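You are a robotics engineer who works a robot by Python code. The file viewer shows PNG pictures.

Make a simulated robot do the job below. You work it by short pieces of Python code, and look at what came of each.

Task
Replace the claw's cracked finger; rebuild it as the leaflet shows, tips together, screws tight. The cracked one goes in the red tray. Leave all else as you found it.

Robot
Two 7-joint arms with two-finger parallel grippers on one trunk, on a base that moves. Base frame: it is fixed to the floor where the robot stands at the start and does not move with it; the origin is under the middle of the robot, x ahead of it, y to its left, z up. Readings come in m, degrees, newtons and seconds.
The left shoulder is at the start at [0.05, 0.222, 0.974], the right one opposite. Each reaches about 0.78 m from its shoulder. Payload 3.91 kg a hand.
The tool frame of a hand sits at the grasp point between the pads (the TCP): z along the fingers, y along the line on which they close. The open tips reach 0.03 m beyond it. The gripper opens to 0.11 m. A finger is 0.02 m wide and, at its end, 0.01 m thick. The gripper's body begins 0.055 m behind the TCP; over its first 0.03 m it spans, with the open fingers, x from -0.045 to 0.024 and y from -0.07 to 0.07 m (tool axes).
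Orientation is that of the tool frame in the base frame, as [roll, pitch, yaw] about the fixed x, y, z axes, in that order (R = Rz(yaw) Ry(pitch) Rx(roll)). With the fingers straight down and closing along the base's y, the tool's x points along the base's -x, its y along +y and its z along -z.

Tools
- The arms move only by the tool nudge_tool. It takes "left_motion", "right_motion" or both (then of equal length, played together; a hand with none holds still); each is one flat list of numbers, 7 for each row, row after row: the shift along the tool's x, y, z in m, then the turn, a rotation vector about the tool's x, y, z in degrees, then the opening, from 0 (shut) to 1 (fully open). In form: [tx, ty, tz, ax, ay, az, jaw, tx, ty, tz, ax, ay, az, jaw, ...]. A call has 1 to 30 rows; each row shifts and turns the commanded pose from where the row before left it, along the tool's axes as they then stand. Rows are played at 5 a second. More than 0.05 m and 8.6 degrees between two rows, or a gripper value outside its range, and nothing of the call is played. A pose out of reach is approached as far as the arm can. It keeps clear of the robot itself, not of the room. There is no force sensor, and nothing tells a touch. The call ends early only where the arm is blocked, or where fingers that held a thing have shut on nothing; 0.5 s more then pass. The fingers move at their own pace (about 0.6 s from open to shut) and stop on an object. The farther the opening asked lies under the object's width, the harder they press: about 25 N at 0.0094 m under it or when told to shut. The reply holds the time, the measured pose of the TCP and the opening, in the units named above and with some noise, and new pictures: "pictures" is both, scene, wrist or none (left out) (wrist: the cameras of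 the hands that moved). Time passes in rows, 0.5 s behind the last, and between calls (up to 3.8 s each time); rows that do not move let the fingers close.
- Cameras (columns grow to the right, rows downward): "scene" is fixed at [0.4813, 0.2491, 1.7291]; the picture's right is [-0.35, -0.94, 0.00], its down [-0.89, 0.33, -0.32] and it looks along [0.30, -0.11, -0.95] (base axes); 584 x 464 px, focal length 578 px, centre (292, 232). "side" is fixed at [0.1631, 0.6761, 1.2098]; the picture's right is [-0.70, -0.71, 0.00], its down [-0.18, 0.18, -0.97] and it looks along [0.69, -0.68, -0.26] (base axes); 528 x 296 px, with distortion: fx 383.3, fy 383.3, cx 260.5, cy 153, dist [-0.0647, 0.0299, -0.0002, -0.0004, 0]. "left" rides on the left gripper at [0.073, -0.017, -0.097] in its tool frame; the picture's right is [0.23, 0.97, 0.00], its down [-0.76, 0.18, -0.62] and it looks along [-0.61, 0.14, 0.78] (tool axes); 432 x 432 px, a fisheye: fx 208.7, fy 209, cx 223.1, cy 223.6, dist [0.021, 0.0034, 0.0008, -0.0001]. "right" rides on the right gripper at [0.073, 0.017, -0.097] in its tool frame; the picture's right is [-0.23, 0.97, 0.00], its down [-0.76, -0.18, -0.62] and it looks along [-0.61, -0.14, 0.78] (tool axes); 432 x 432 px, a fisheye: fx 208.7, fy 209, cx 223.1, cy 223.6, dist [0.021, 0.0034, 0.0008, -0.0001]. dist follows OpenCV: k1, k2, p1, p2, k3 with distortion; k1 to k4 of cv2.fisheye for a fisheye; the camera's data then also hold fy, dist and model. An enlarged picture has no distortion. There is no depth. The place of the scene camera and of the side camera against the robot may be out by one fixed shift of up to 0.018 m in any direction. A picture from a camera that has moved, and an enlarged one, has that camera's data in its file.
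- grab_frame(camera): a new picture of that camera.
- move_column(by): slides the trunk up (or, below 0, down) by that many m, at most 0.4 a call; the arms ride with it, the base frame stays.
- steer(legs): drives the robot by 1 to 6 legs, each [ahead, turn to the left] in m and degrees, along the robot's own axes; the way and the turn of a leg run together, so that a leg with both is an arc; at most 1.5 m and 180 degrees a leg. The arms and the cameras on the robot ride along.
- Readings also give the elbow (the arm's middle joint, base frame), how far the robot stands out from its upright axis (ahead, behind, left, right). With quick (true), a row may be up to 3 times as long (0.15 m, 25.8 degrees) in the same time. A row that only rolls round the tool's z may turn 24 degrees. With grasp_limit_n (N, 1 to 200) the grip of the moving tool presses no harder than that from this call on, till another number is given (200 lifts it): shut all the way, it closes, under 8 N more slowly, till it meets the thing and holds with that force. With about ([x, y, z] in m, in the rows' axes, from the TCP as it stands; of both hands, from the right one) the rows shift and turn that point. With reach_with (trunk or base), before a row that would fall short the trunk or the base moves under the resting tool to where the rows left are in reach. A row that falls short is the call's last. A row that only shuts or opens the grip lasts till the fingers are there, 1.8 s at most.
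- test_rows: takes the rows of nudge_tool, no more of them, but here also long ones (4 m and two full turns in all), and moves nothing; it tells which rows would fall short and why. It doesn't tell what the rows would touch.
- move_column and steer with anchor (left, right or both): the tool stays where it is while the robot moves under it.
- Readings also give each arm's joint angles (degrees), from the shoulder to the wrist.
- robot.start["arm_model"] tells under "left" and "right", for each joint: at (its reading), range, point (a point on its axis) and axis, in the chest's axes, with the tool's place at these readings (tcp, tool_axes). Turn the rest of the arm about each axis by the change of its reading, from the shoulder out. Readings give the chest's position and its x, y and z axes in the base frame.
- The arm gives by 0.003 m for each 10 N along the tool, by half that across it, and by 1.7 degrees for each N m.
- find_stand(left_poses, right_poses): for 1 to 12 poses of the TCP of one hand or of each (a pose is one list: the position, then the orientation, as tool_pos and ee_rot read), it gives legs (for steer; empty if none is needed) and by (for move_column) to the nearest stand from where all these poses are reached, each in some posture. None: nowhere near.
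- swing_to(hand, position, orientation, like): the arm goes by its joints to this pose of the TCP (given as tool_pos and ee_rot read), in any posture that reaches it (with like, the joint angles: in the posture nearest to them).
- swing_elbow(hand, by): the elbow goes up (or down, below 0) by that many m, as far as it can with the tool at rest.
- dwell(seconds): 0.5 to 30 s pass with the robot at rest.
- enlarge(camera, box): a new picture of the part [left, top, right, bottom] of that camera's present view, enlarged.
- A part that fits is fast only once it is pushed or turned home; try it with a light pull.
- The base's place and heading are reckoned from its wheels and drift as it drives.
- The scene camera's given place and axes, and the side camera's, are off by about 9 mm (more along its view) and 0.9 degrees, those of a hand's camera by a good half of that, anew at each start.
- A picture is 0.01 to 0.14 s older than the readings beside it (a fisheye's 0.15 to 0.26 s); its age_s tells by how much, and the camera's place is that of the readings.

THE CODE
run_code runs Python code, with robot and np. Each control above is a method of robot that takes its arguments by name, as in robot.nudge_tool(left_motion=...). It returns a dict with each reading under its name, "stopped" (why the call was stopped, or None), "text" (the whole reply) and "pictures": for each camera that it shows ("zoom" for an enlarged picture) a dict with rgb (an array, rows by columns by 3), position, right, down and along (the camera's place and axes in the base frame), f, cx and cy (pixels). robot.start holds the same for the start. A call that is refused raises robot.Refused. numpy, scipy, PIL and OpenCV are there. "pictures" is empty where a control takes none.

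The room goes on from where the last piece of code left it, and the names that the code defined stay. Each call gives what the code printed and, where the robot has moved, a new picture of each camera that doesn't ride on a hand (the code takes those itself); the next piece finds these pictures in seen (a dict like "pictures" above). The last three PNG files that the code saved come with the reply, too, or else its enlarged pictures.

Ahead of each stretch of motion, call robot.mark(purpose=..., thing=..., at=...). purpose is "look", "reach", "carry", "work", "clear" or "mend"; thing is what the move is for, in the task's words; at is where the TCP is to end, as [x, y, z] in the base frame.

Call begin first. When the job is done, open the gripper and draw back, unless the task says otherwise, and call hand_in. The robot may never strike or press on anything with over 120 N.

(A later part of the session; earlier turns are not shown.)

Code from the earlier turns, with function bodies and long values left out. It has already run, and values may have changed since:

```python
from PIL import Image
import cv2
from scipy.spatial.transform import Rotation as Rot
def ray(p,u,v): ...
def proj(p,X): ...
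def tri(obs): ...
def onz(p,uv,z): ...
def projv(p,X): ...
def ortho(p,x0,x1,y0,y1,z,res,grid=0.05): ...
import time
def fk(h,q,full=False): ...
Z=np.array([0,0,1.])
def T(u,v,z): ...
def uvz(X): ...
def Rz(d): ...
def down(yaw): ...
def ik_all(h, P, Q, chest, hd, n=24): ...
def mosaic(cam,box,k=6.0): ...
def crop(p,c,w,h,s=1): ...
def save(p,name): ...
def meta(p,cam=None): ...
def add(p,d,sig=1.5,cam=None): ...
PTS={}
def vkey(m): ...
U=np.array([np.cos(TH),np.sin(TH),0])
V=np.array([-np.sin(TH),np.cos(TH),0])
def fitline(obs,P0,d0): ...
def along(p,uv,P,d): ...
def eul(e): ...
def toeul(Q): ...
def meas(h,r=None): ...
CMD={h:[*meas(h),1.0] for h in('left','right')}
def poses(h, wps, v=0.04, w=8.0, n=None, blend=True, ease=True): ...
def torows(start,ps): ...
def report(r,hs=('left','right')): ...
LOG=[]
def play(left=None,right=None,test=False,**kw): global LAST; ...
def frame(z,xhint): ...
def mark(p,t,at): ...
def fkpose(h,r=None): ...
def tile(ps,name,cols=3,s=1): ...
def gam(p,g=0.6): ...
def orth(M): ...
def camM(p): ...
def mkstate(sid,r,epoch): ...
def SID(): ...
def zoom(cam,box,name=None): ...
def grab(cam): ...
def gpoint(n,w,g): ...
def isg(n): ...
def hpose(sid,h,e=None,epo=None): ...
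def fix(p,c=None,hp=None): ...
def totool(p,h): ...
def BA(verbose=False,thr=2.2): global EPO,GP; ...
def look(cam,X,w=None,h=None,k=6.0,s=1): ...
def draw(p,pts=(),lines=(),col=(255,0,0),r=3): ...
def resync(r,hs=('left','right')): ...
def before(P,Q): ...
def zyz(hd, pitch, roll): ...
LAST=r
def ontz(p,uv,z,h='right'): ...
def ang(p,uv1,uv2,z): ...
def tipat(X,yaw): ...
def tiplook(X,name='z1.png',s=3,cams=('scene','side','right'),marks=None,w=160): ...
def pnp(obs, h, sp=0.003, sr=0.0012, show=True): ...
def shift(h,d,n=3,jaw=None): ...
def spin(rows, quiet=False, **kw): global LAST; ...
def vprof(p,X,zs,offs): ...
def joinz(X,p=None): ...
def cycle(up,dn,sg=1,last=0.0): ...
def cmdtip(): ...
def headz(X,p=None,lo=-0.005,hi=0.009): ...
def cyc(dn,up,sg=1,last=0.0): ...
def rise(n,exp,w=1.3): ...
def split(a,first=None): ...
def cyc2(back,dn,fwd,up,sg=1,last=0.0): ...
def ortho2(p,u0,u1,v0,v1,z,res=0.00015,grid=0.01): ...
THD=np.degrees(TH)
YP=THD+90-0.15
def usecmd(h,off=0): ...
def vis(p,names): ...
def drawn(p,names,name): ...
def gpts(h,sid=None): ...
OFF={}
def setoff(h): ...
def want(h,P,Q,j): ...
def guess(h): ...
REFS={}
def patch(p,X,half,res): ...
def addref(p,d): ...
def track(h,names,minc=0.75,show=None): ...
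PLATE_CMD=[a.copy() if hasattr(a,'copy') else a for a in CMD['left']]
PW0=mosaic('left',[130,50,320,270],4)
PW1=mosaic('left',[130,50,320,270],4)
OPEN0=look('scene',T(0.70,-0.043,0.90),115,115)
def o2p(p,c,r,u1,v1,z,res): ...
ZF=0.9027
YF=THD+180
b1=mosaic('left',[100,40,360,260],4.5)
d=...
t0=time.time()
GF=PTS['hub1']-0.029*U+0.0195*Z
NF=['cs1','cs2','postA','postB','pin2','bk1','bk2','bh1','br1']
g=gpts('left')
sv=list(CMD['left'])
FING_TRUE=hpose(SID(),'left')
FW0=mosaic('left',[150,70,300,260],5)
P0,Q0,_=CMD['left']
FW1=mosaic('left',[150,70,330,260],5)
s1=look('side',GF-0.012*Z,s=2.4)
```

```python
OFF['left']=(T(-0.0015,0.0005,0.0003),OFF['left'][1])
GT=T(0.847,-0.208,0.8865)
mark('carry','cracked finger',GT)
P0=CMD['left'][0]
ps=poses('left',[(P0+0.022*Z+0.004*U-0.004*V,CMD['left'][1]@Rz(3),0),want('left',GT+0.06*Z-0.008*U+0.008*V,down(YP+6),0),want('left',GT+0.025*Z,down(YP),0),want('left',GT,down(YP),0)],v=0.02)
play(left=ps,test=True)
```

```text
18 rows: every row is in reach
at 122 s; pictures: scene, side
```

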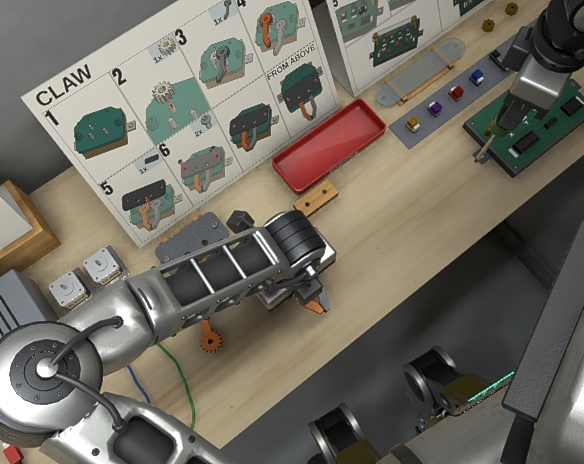

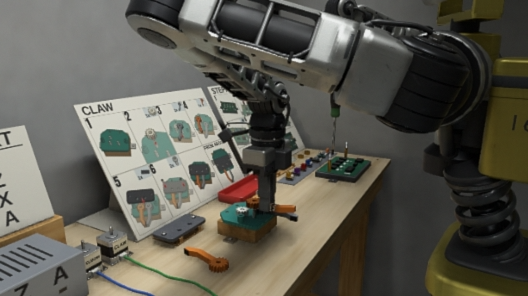

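```python
ps+=[[ps[-1][0]-0.003*Z,ps[-1][1],0]]
mark('carry','cracked finger',GT-0.003*Z)
r=play(left=ps)
s1=look('side',GT-0.012*Z,s=2); save(gam(s1,.7),'z2.png')
b1=mosaic('left',[100,40,360,280],3); save(b1,'z1.png')
```

```text
t 125.8 stopped None chest [0.3438, 0.0273, 1.1828]
left uvz [ 0.8503 -0.2077  0.8858] err mm [1.8 0.8 2.6] deg [ 0.34 -0.07  0.1 ] w 0.0108 q [84.9, -12.0, -110.3, 39.6, -78.3, 74.1, -31.0] elb [0.69 0.02 1.15]
at 126 s; pictures: scene, side, z2.png, z1.png
```

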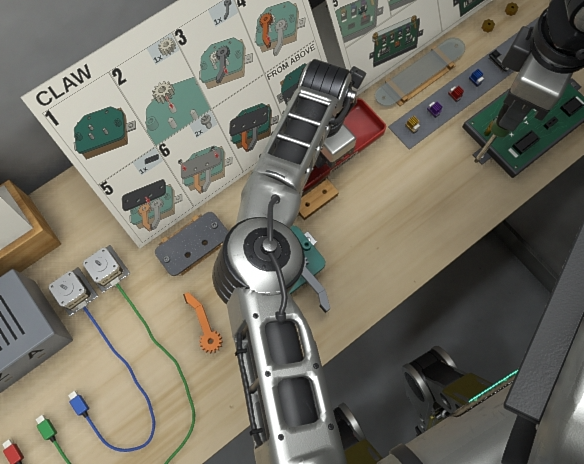

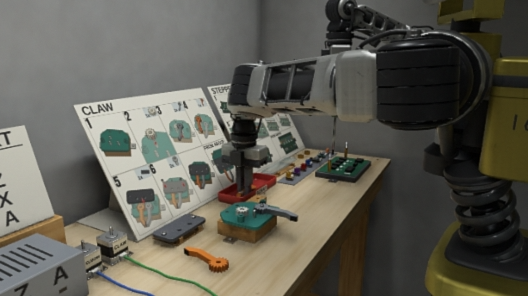

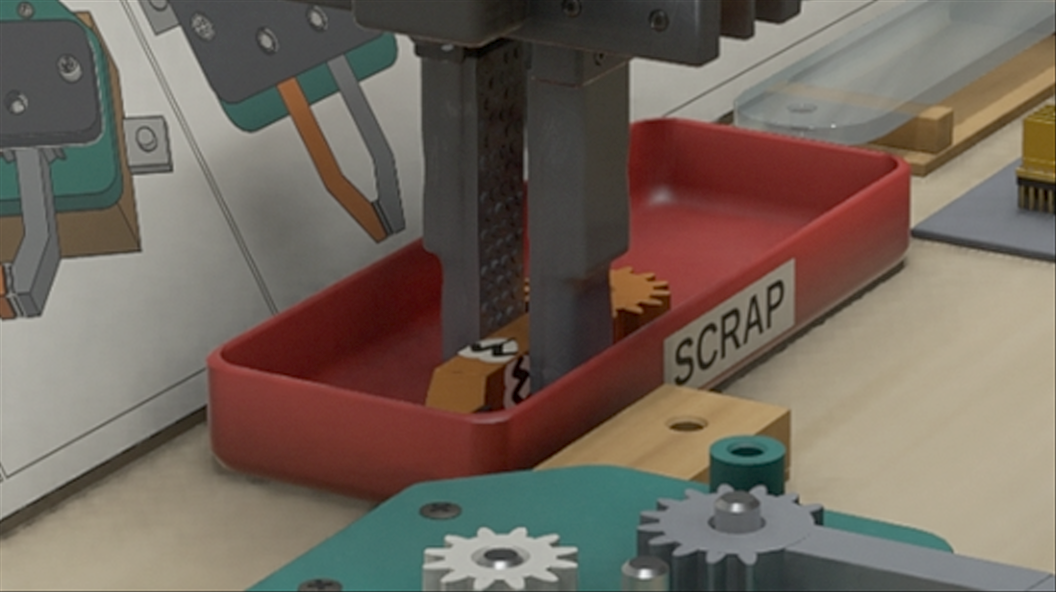

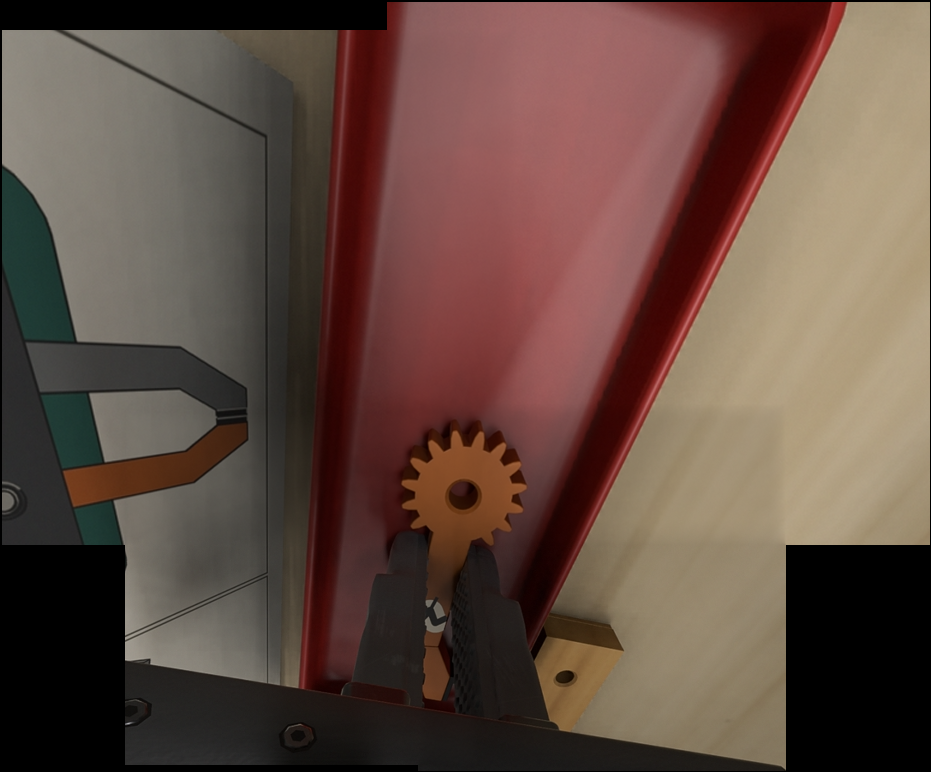

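```python
P0,Q0,_=CMD['left']
mark('clear','cracked finger',P0+0.04*Z)
r=play(left=[[P0-0.001*Z,Q0,0],[P0-0.001*Z,Q0,0.2],[P0+0.006*Z,Q0,0.2],[P0+0.022*Z,Q0,0.2],[P0+0.04*Z,Q0,0.2]])
YS=THD-16.3
GN=PTS['spare']+0.029*(Rz(YS)@[1,0,0])+0.0202*Z
mark('reach','new finger',GN)
ps=poses('left',[want('left',GT+0.08*Z+0.03*V-0.012*U,down(YP-10),0.22),want('left',GN+0.08*Z-0.03*V+0.01*U,down(YS+14),0.24),want('left',GN+0.04*Z,down(YS),0.24),want('left',GN+0.02*Z,down(YS),0.24)],v=0.03)
ps+=[ps[-1]]
play(left=ps,test=True)
r=play(left=ps)
guess('left')
b1=mosaic('left',[20,60,330,300],4); drawn(b1,['spare','sp_i','sp_o','br1','br2','bolt','postA','pin1','pin2','wb','rk2'],'z1.png')
s1=look('side',GN-0.01*Z,s=2.4); g=gpts('left'); save(draw(gam(s1,.7),g.values(),r=2),'z2.png'); print({n:proj(fix(s1),X).round() for n,X in g.items()})
```

```text
t 127.5 stopped None chest [0.3446, 0.0265, 1.1827]
left uvz [ 0.8504 -0.2089  0.9222] err mm [ 1.9 -0.4 -1. ] deg [-0.06  0.13  0.1 ] w 0.0219 q [89.2, -10.1, -108.2, 43.7, -76.9, 76.9, -29.5] elb [0.7  0.03 1.17]
18 rows: every row is in reach
t 131.4 stopped None chest [0.3444, 0.0267, 1.1833]
left uvz [0.7401 0.1053 0.899 ] err mm [ 1.4  1.3 -2.9] deg [-0.06 -0.02  0.15] w 0.0251 q [97.7, 56.5, -118.7, 117.9, -96.8, 68.2, -126.4] elb [0.63 0.35 1.2 ]
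{'spare': (1337, 1075), 'sp_i': (1302, 1272), 'sp_o': (1261, 1269), 'br1': (1051, 1243), 'br2': (1024, 1174), 'bolt': (1001, 1217), 'postA': (809, 1269), 'pin1': (601, 1227), 'pin2': (436, 1233), 'wb': (974, 1378), 'rk2': (1271, 1391)}
{'f++': array([598., 418.]), 'f+-': array([769., 339.]), 'f-+': array([504., 363.]), 'f--': array([675., 287.])}
at 131 s; pictures: scene, side, z1.png, z2.png
```

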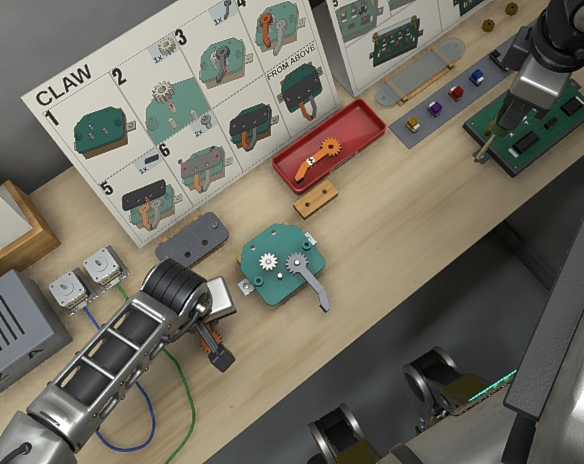

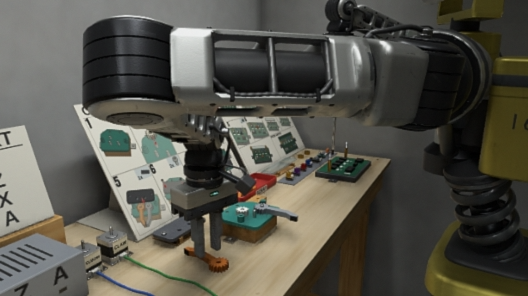

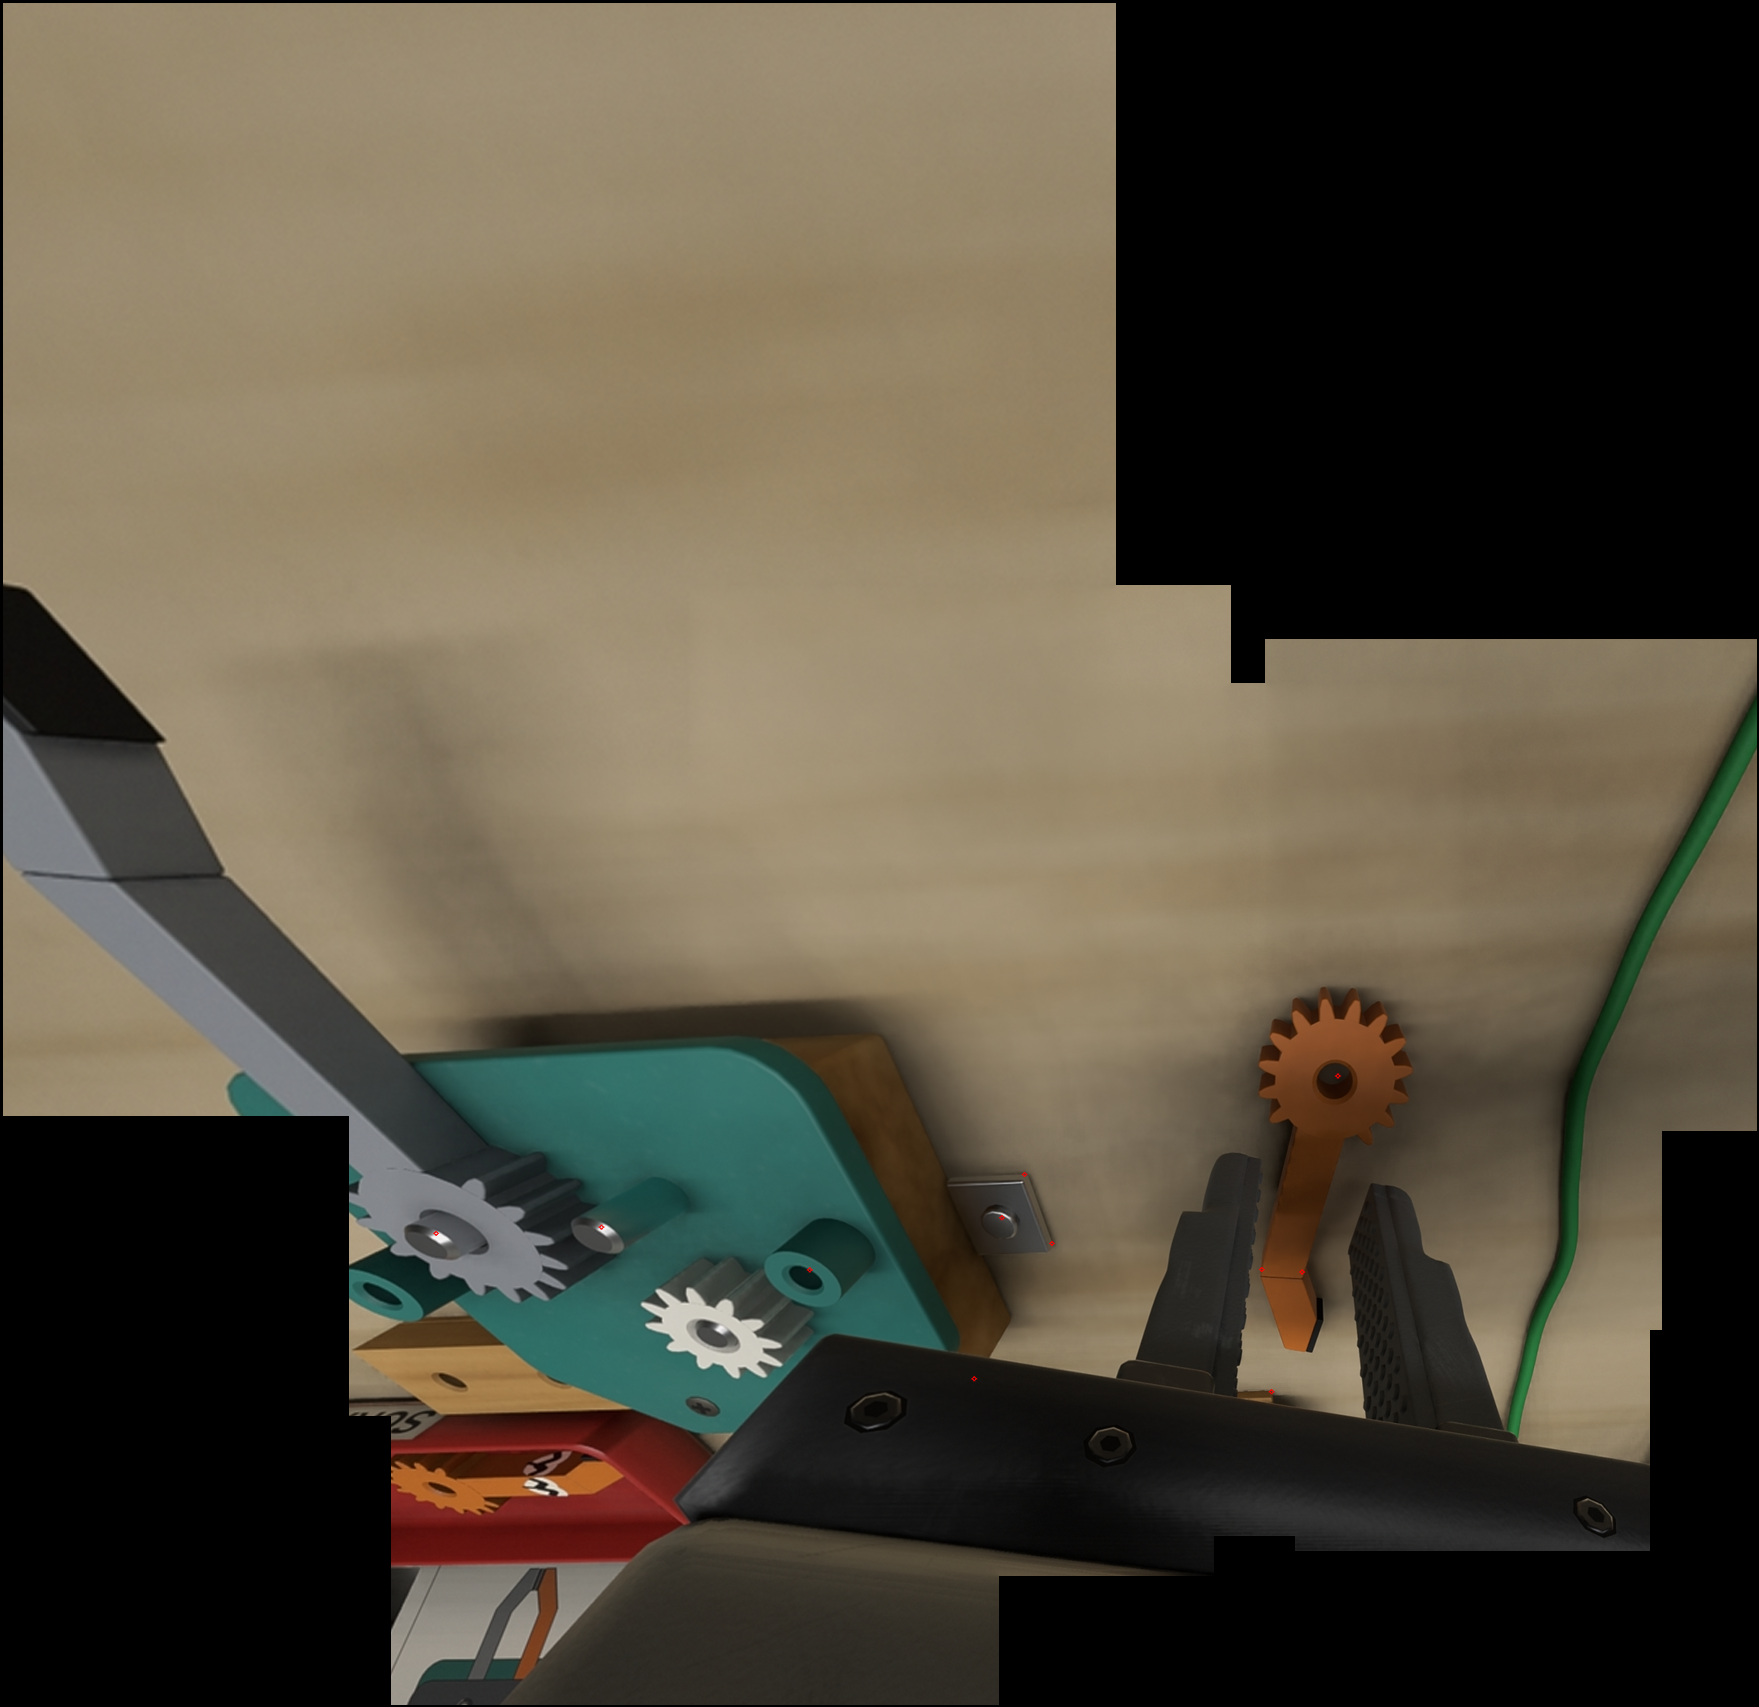

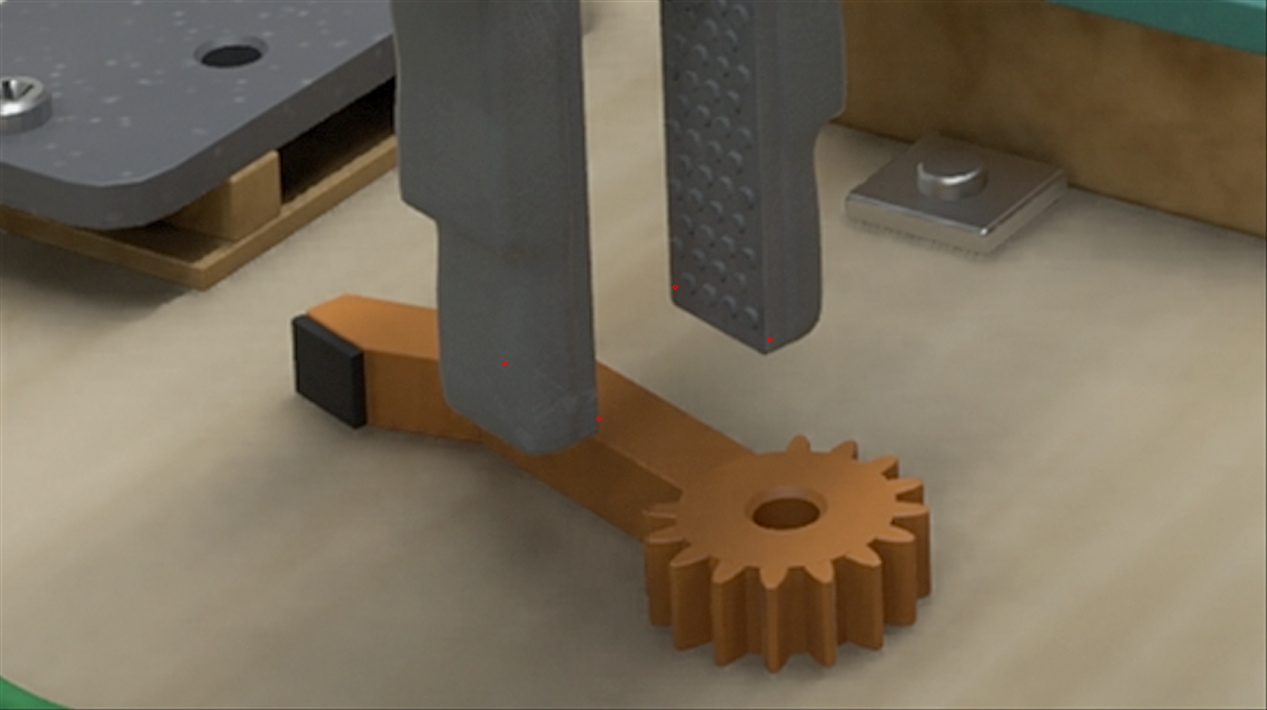

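```python
d=dict(spare=(1335,1081),sp_i=(1302,1277),sp_o=(1261,1275),br1=(1051,1250),br2=(1022,1182),bolt=(997,1224),postA=(802,1279),pin1=(593,1238),pin2=(425,1243),hub0=(714,1335),cs1=(702,1406),postB=(382,1296))
pnp([(b1,d)],'left'); setoff('left'); addref(b1,d)
OPEN1=look('scene',T(0.70,-0.043,0.90),115,115); ZF=PTS['hub1'][2]
i0=np.array(ortho2(OPEN0,.625,.77,-.105,.02,ZF,0.00012,0)); i1=np.array(ortho2(OPEN1,.625,.77,-.105,.02,ZF,0.00012))
e0=cv2.Canny(cv2.GaussianBlur(i0,(0,0),1.5),25,60)>0; i1[e0]=(255,0,0); Image.fromarray(i1).save('z1.png')
r=play(left=poses('left',[want('left',GN,down(YS),0.2)],v=0.008))
NS=['spare','br1','br2','postA','pin1','hub0']
ob=track('left',NS); print(uvz(GN),YS-THD+360)
s1=look('side',GN-0.015*Z,s=2.4); g=gpts('left'); save(draw(gam(s1,.7),g.values(),r=2),'z2.png')
```

```text
true-cmd mm [-2.    0.78 -1.92] rot vs cmd deg [-0.06  0.02 -0.08] res [  1.9   0.1  -1.4   1.3  -1.    0.6  -2.9  -0.7  -1.5  -2.3   2.6   0.2   2.1   0.6  -0.7  -0.7   2.4   2.1  -1.8   2.  233.5  -5.3  -2.6  -1.3]
t 132.5 stopped None chest [0.3445, 0.0268, 1.1832]
left uvz [0.7395 0.1021 0.8828] err mm [ 0.3 -1.6 -1.3] deg [-0.26  0.08  0.17] w 0.0221 q [95.3, 55.4, -119.3, 116.6, -98.8, 66.3, -125.7] elb [0.64 0.34 1.19]
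spare 0.98; br1 0.98; br2 0.95; postA 0.81; pin1 0.43; hub0 0.14; 
true-cmd mm [-3.11  0.73  2.47] rot vs cmd deg [-0.21  0.08  0.09] res [ 0.6  1.3 -1.3 -0.2  0.4 -1.5]
true [0.7361 0.1044 0.8866] tilt [-0.06 -0.15] yaw-TH 343.87
[0.7372 0.1045 0.8822] 343.7
at 133 s; pictures: scene, side, z1.png, z2.png
```

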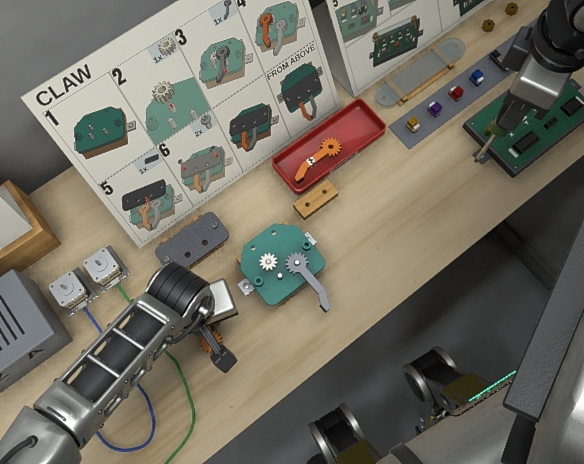

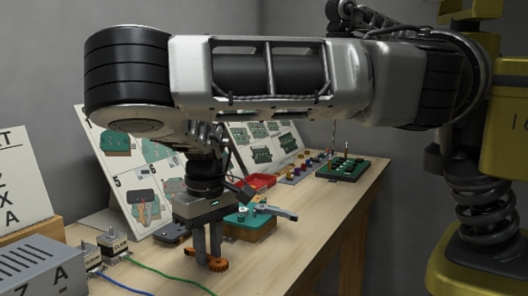

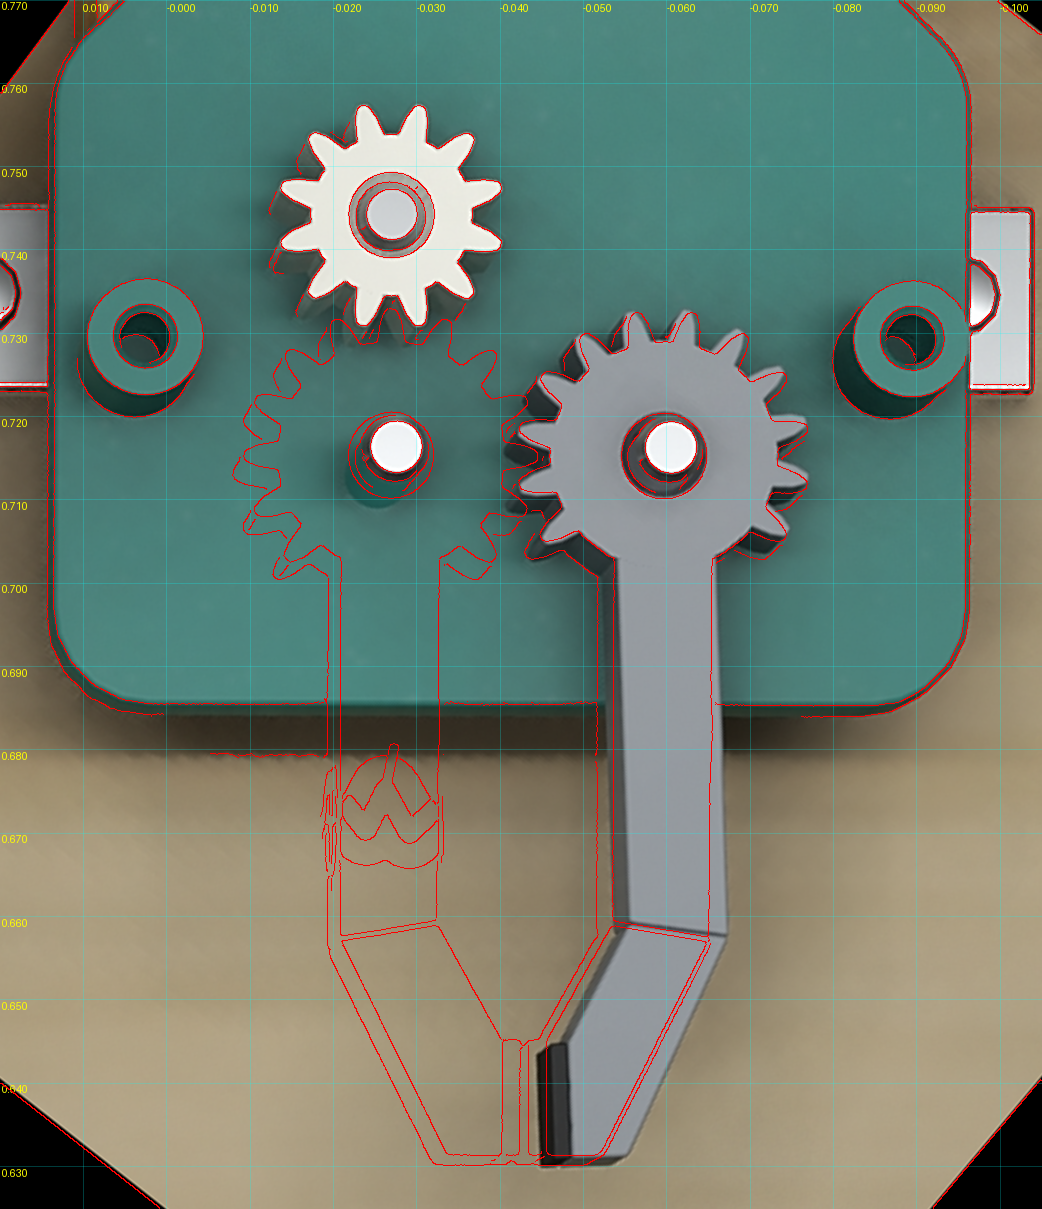

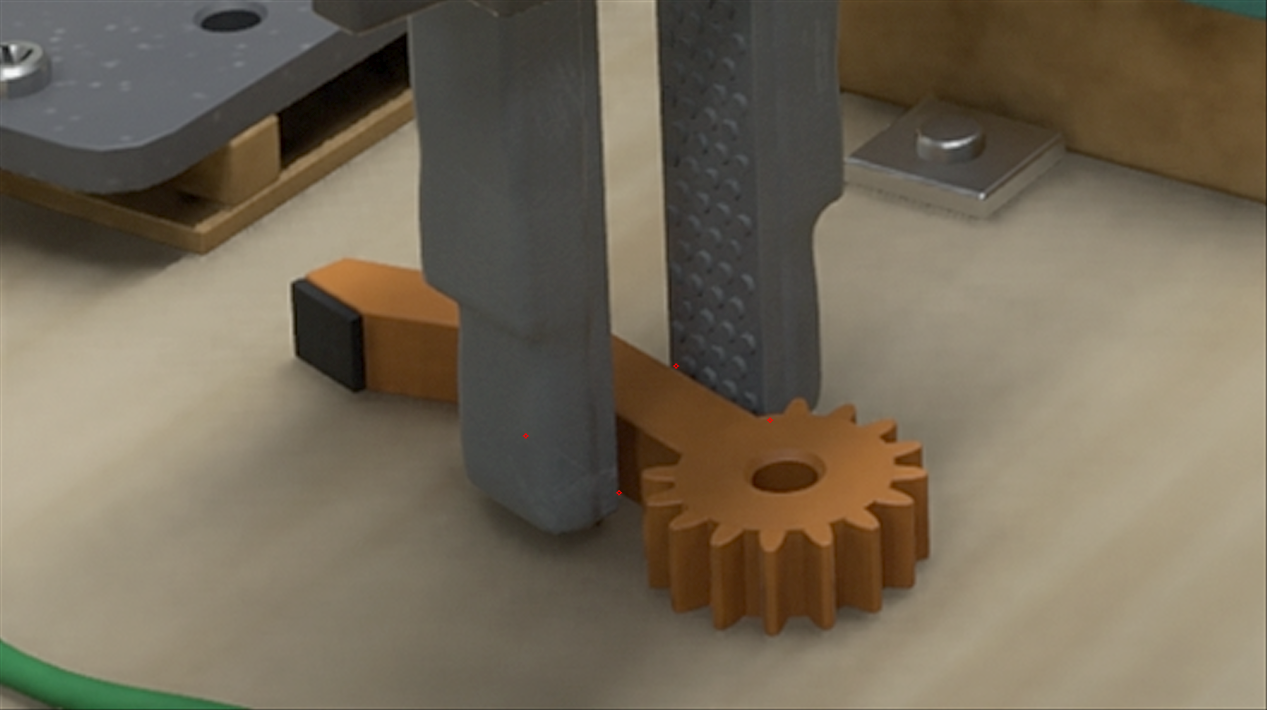

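```python
REFS['cs1'].pop()
def dwell(s=0.5):
    global LAST
    r=robot.dwell(seconds=s); LAST=r; LOG.append(r); return r
r=dwell(0.5); report(r,['left'])
NS=['spare','br1','br2','postA']
ob=track('left',NS,0.7); print(uvz(GN),YS-THD+360)
s1=look('side',GN-0.015*Z,s=2.4); g=gpts('left'); save(draw(gam(s1,.7),g.values(),r=2),'z2.png')
```

```text
t 133.0 stopped None chest [0.3444, 0.0268, 1.1832]
left uvz [0.7395 0.1022 0.8831] err mm [ 0.4 -1.5 -1. ] deg [-0.26  0.08  0.17] w 0.0221 q [95.3, 55.4, -119.3, 116.6, -98.8, 66.3, -125.7] elb [0.63 0.34 1.19]
spare 0.99; br1 0.97; br2 0.96; postA 0.99; 
true-cmd mm [-1.92  0.05 -0.97] rot vs cmd deg [-0.26  0.12  0.14] res [ 1.5  0.6 -4.2 -0.2 -2.8 -1.9  1.8  0.7]
true [0.7373 0.1037 0.8831] tilt [-0.1 -0.2] yaw-TH 343.92
[0.7372 0.1045 0.8822] 343.7
at 133 s; pictures: scene, side, z2.png
```

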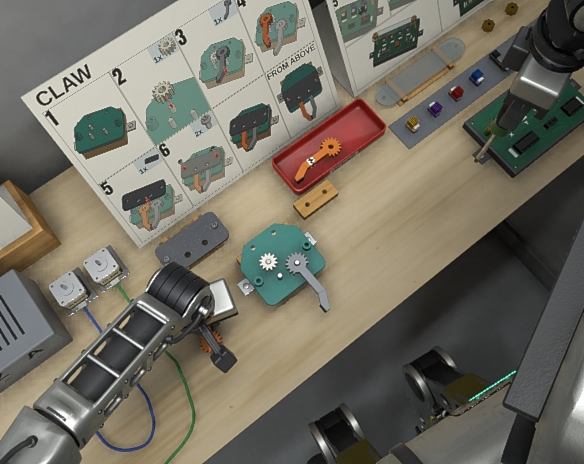

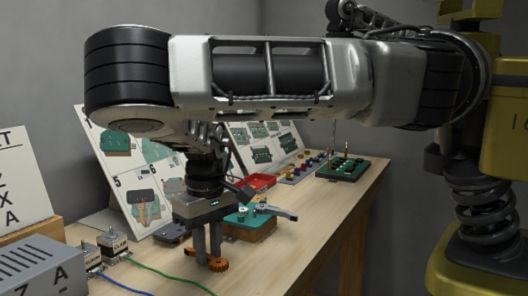

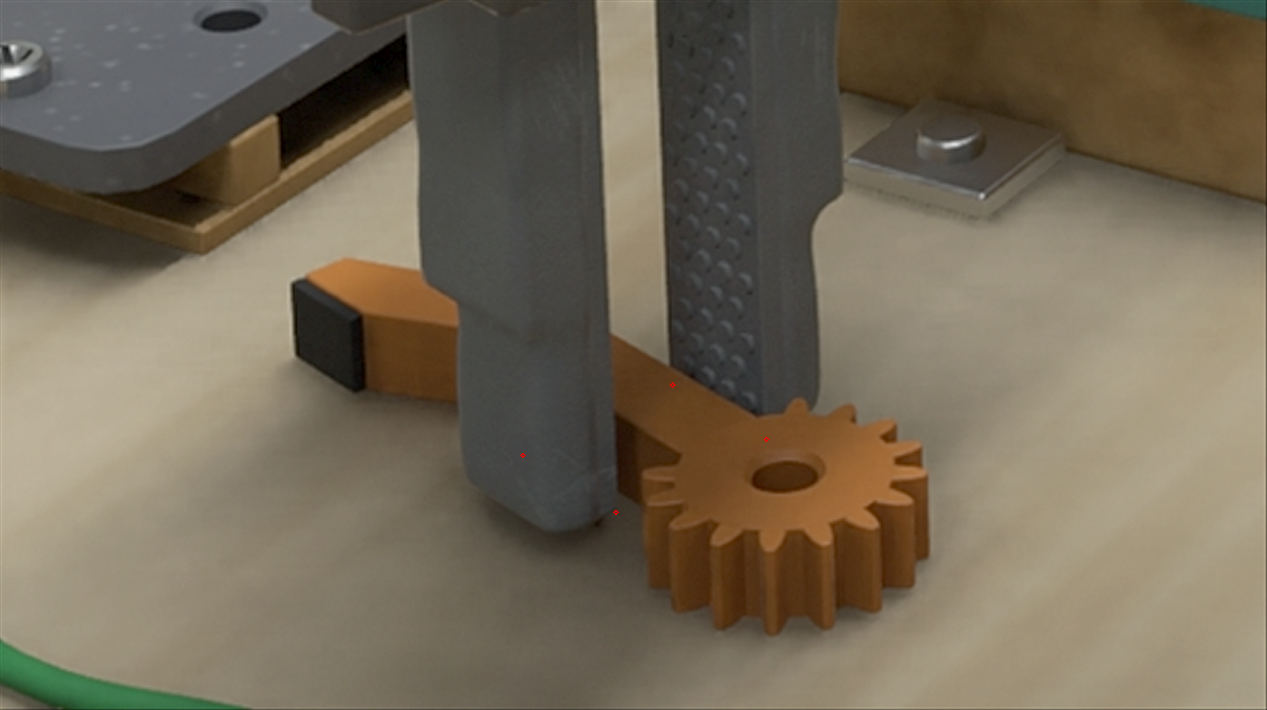

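```python
P0,Q0,_=CMD['left']; P1=P0+T(0,0.0007,-0.0007)
r=play(left=[[P1,Q0,0.14],[P1,Q0,0.0]])
def toolortho(p,z,x0=-0.06,x1=0.055,y0=-0.025,y1=0.03,res=0.0001,h='left'):
    xs=np.arange(x1,x0,-res); ys=np.arange(y0,y1,res)
    X=np.stack([*np.meshgrid(xs,ys,indexing='ij'),np.full((len(xs),len(ys)),z)],-1)
    uv=projv(totool(fix(p),h),X).astype(np.float32); return cv2.remap(p['rgb'],uv[...,0],uv[...,1],cv2.INTER_CUBIC)
NW0=mosaic('left',[150,70,300,260],5)
z_old=(FING_TRUE[1].T@(PTS['hub1']-FING_TRUE[0])); print('old hub in tool',z_old)
ob=track('left',['br1','br2','postA','spare'],0.7); Pm,Qm=hpose(SID(),'left'); z_new=Qm.T@(PTS['spare']-Pm); print('new hub',z_new, 'up in tool',Qm.T@Z,FING_TRUE[1].T@Z)
a=toolortho(FW0,z_old[2]); b=toolortho(NW0,z_new[2])
tile([gam(dict(rgb=a),.7),gam(dict(rgb=b),.7)],'z1.png',2)
```

```text
t 133.5 stopped None chest [0.3444, 0.0268, 1.1832]
left uvz [0.7382 0.1051 0.8832] err mm [-0.9  0.7 -0.2] deg [-0.26  0.08  0.17] w 0.0109 q [95.3, 55.6, -119.3, 116.8, -98.9, 66.3, -125.7] elb [0.63 0.35 1.19]
old hub in tool [ 0.029  -0.0002  0.019 ]
br1 0.98; br2 0.95; postA 0.99; spare 0.99; 
true-cmd mm [-1.96 -0.46 -0.1 ] rot vs cmd deg [-0.29  0.12  0.13] res [-4.6 -0.4 -2.8 -2.   1.8  0.8  1.5  0.6]
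true [0.7372 0.1039 0.8833] tilt [-0.09 -0.22] yaw-TH 343.91
new hub [0.0292 0.0007 0.0213] up in tool [ 0.0005 -0.0041 -1.    ] [ 0.001   0.0048 -1.    ]
at 134 s; pictures: scene, side, z1.png
```

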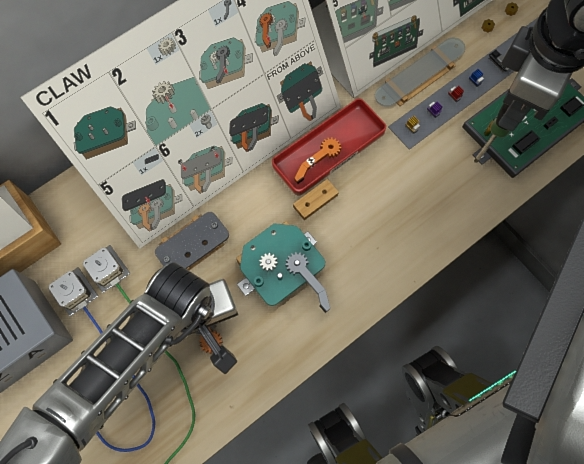

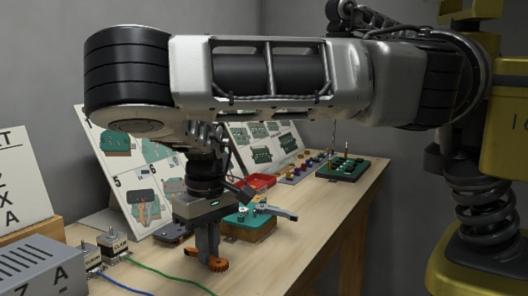

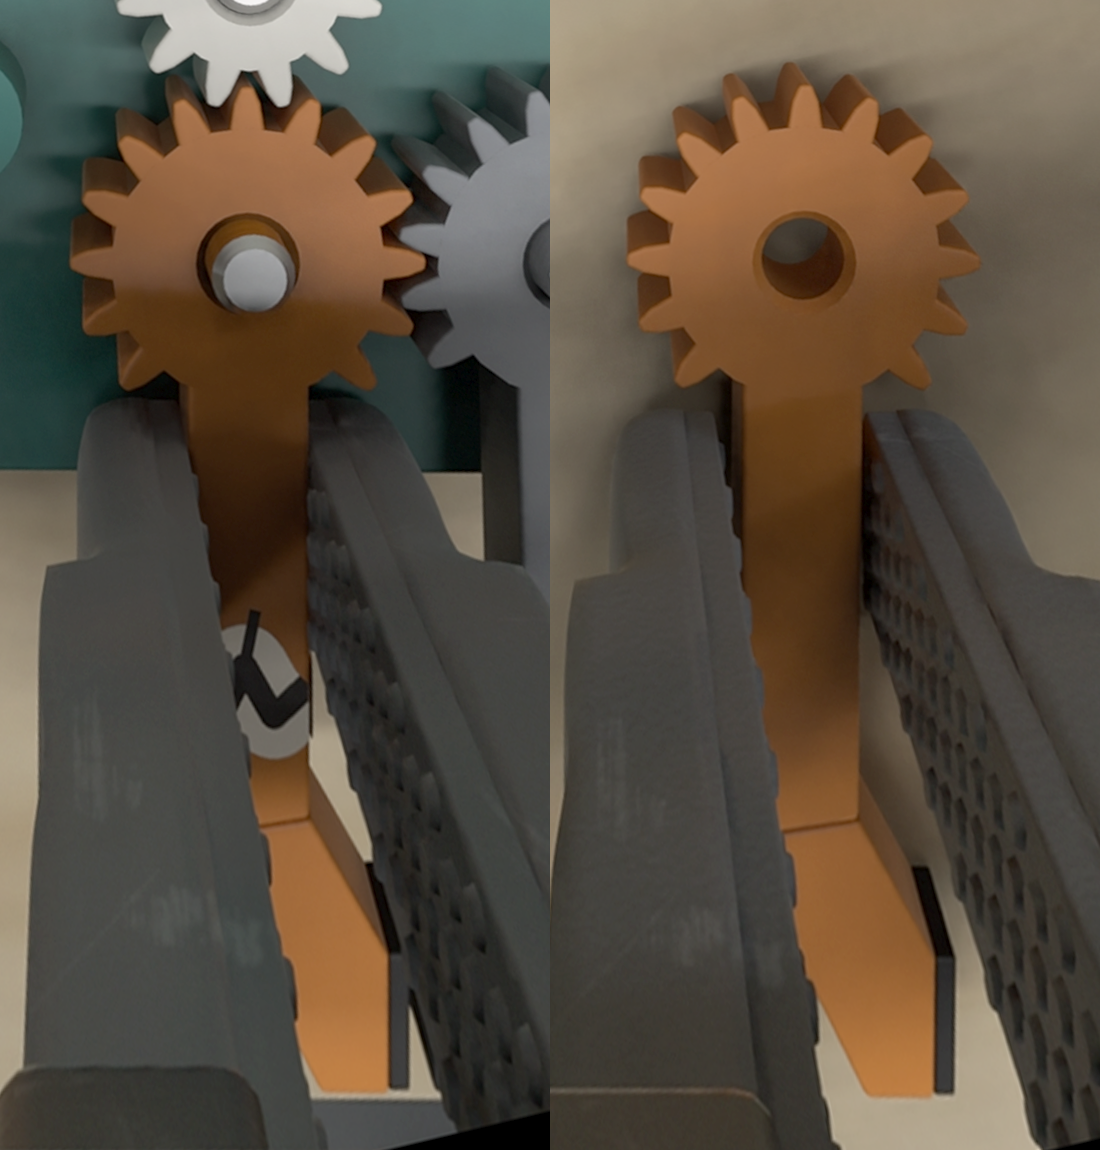

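```python
HUB=np.array([0.0292,0.0,0.0213])
OFF['left']=(T(-0.0022,0.0008,0.0),Rot.from_rotvec(np.radians(T(-0.1,-0.05,0.1))).as_matrix())
YI=YF-0.9   # opened outwards a little, mirroring the grey finger
def hubat(X,yaw): Q=down(yaw); return want('left',X-Q@HUB,Q,0.0)
H1=PTS['hub1'].copy()
print('tip dir',uvz(-down(YI)[:,0]))
mark('carry','new finger',H1-down(YI)@HUB)
P0,Q0,_=CMD['left']
ps=[[P0,Q0,0]]+poses('left',[(P0+0.02*Z,Q0@Rz(-2),0),want('left',T(0.722,0.085,0.958),down(YS+55),0),want('left',T(0.70,0.025,0.972),down(YS+130),0),hubat(H1+0.04*Z,YI-3),hubat(H1+0.023*Z,YI)],v=0.012,w=12)
ps+=[ps[-1]]*2
print(len(ps)); play(left=ps,test=True)
r=play(left=ps,quick=True)
ob=track('left',NF)
NW1=mosaic('left',[150,70,300,260],5); b=toolortho(NW1,HUB[2]); tile([gam(dict(rgb=a),.7),gam(dict(rgb=b),.7)],'z1.png',2)
Pm,Qm=hpose(SID(),'left'); print('hub - target',uvz(Pm+Qm@HUB-H1)*1000)
s1=look('side',GF-0.012*Z,s=2.4); save(draw(gam(s1,.7),[Pm+Qm@HUB]),'z2.png')
```

```text
tip dir [-0.9999  0.0157 -0.    ]
25
25 rows: every row is in reach
t 138.6 stopped None chest [0.3453, 0.0279, 1.1831]
left uvz [ 0.6888 -0.0269  0.9453] err mm [ 0.3  0.3 -1.4] deg [-0.3  -0.15  0.05] w 0.0108 q [100.9, 33.3, -111.6, 121.8, -90.3, 71.9, 94.0] elb [0.69 0.25 1.23]
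cs1 0.99; cs2 1.0; postA 1.0; postB 1.0; pin2 0.99; bk1 0.99; bk2 1.0; bh1 0.99; br1 1.0; 
true-cmd mm [-2.51  1.12 -0.9 ] rot vs cmd deg [-0.24 -0.08  0.05] res [ 0.2 -0.1  0.5  0.2 -0.4  0.8 -0.1 -0.2  0.1 -0.9 -0.6  0.3  0.2  0.4  0.3 -0.2 -0.3 -0.5]
true [ 0.6859 -0.0261  0.9458] tilt [ 0.03 -0.14] yaw-TH 179.05
hub - target [-0.3022  0.2391 22.116 ]
at 139 s; pictures: scene, side, z1.png, z2.png
```

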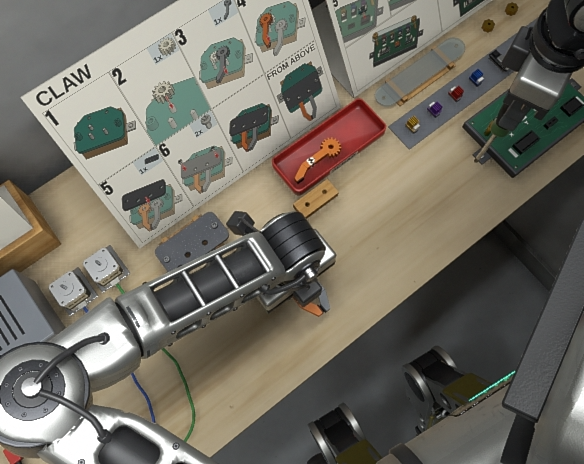

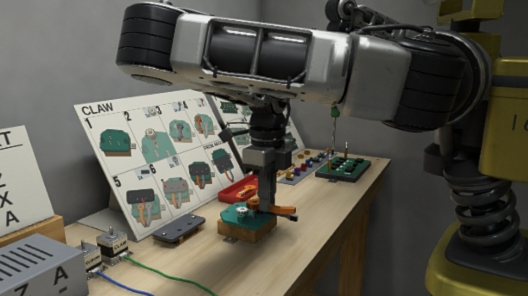

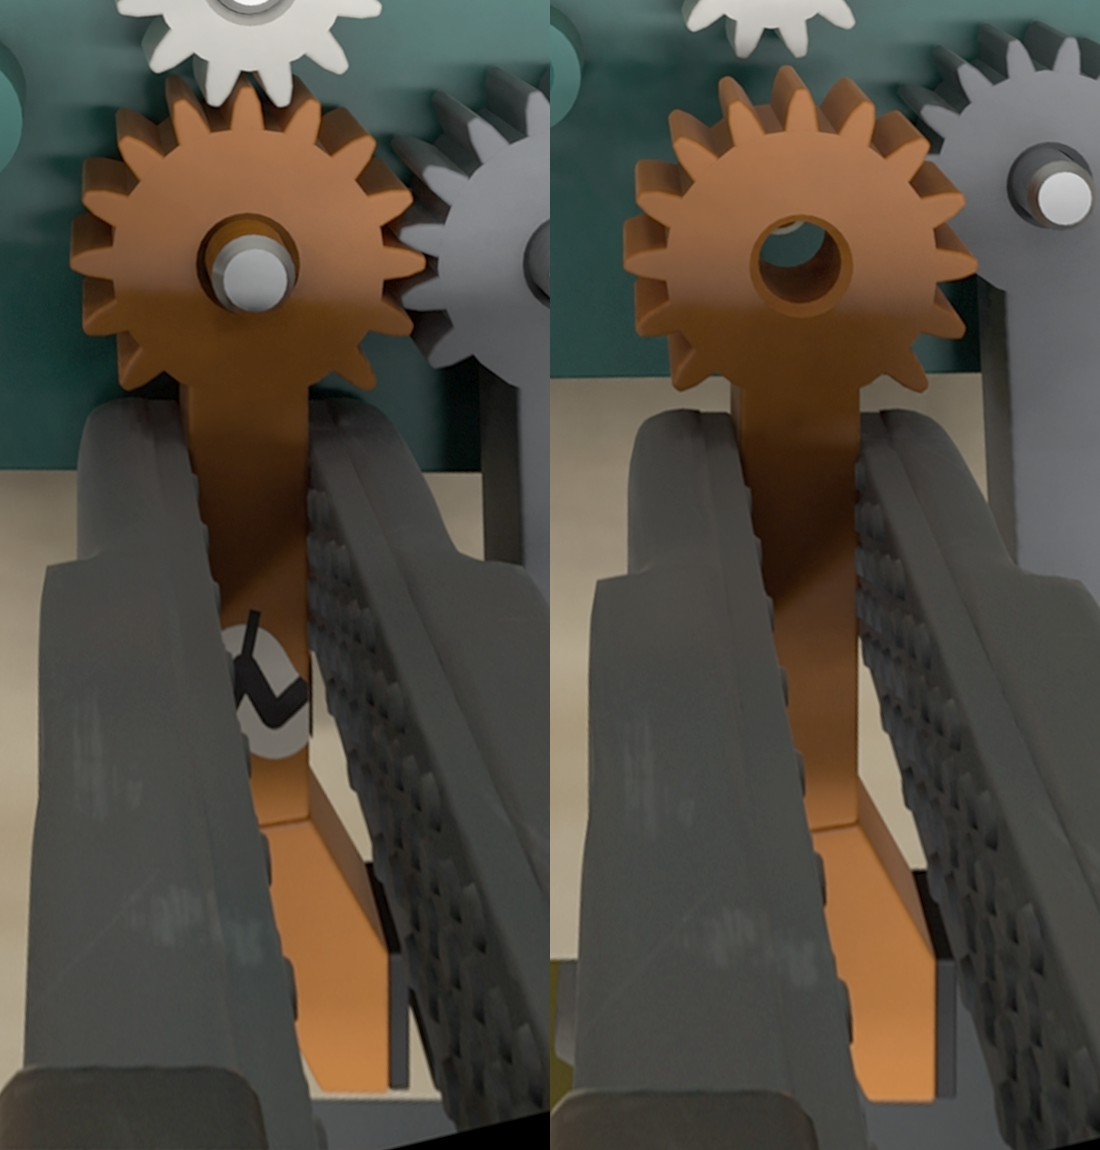

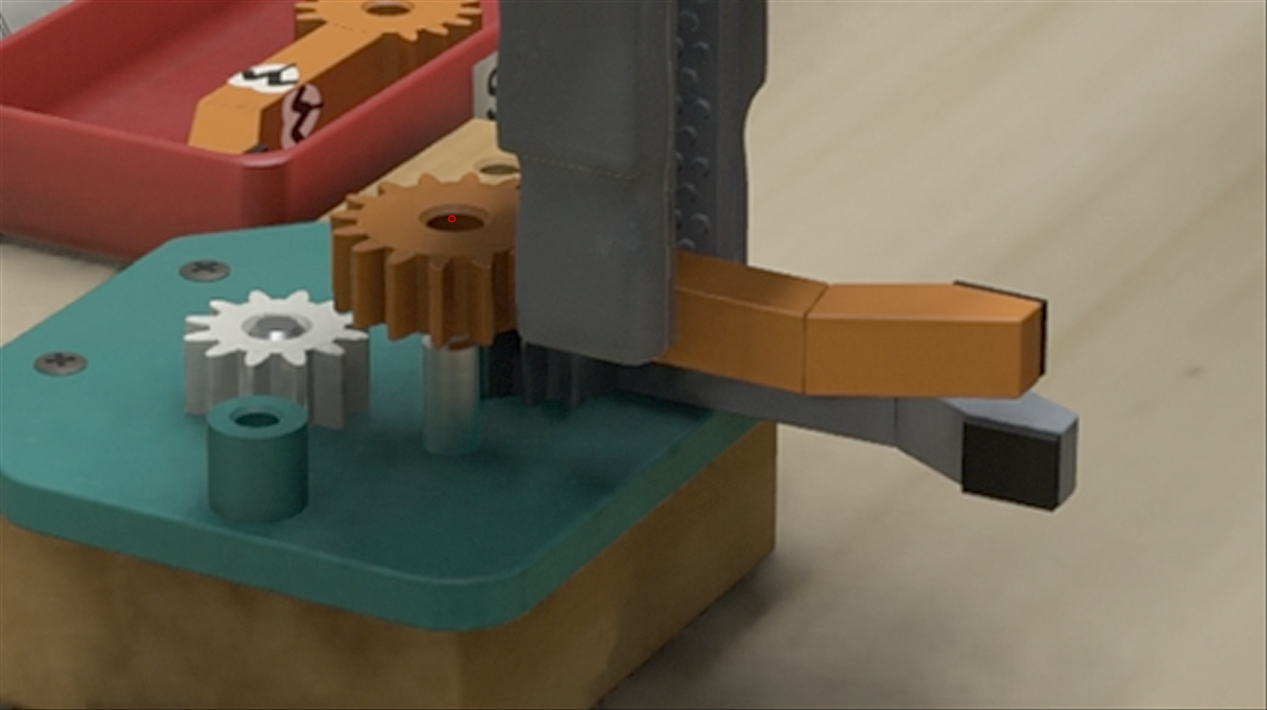

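```python
HUB=np.array([0.0286,0.0001,0.0213])
P0,Q0,_=CMD['left']
ps=[[P0+T(0.0009,-0.0002,0)*min(1,z/0.003)-z*Z,Q0,0] for z in(.0015,.0035,.0055,.0075,.009,.009,.009)]
r=play(left=ps)
def hubcheck(name='z1.png'):
    track('left',NF); Pm,Qm=hpose(SID(),'left'); e=uvz(Pm+Qm@HUB-H1)*1000; print('hub - target',e)
    w=mosaic('left',[150,70,330,260],5); ortho2(gam(w,.75),.625,.77,-.105,.02,ZF,0.00012).save(name)
    s1=look('side',GF-0.012*Z,s=2.4); save(draw(gam(s1,.7),[Pm+Qm@HUB]),'z2.png'); return e
e=hubcheck()
```

```text
t 140.1 stopped None chest [0.3448, 0.0278, 1.1832]
left uvz [ 0.6908 -0.0264  0.938 ] err mm [1.5 1.1 0.3] deg [-0.   -0.15  0.15] w 0.0108 q [100.0, 32.9, -112.2, 121.0, -91.3, 71.5, 93.9] elb [0.69 0.24 1.23]
cs1 1.0; cs2 1.0; postA 0.99; postB 1.0; pin2 0.98; bk1 0.99; bk2 0.99; bh1 0.99; br1 1.0; 
true-cmd mm [-1.26  1.14  1.63] rot vs cmd deg [-0.1  -0.16  0.01] res [-0.1 -0.1  0.1  0.1 -0.6  0.4 -0.8 -0.2 -0.7 -1.2  0.4  0.   0.4  0.9  0.5  0.4  1.  -0.5]
true [ 0.6881 -0.0263  0.9394] tilt [0.11 0.  ] yaw-TH 179.01
hub - target [ 1.2825  0.0027 15.6882]
at 140 s; pictures: scene, side, z1.png, z2.png
```

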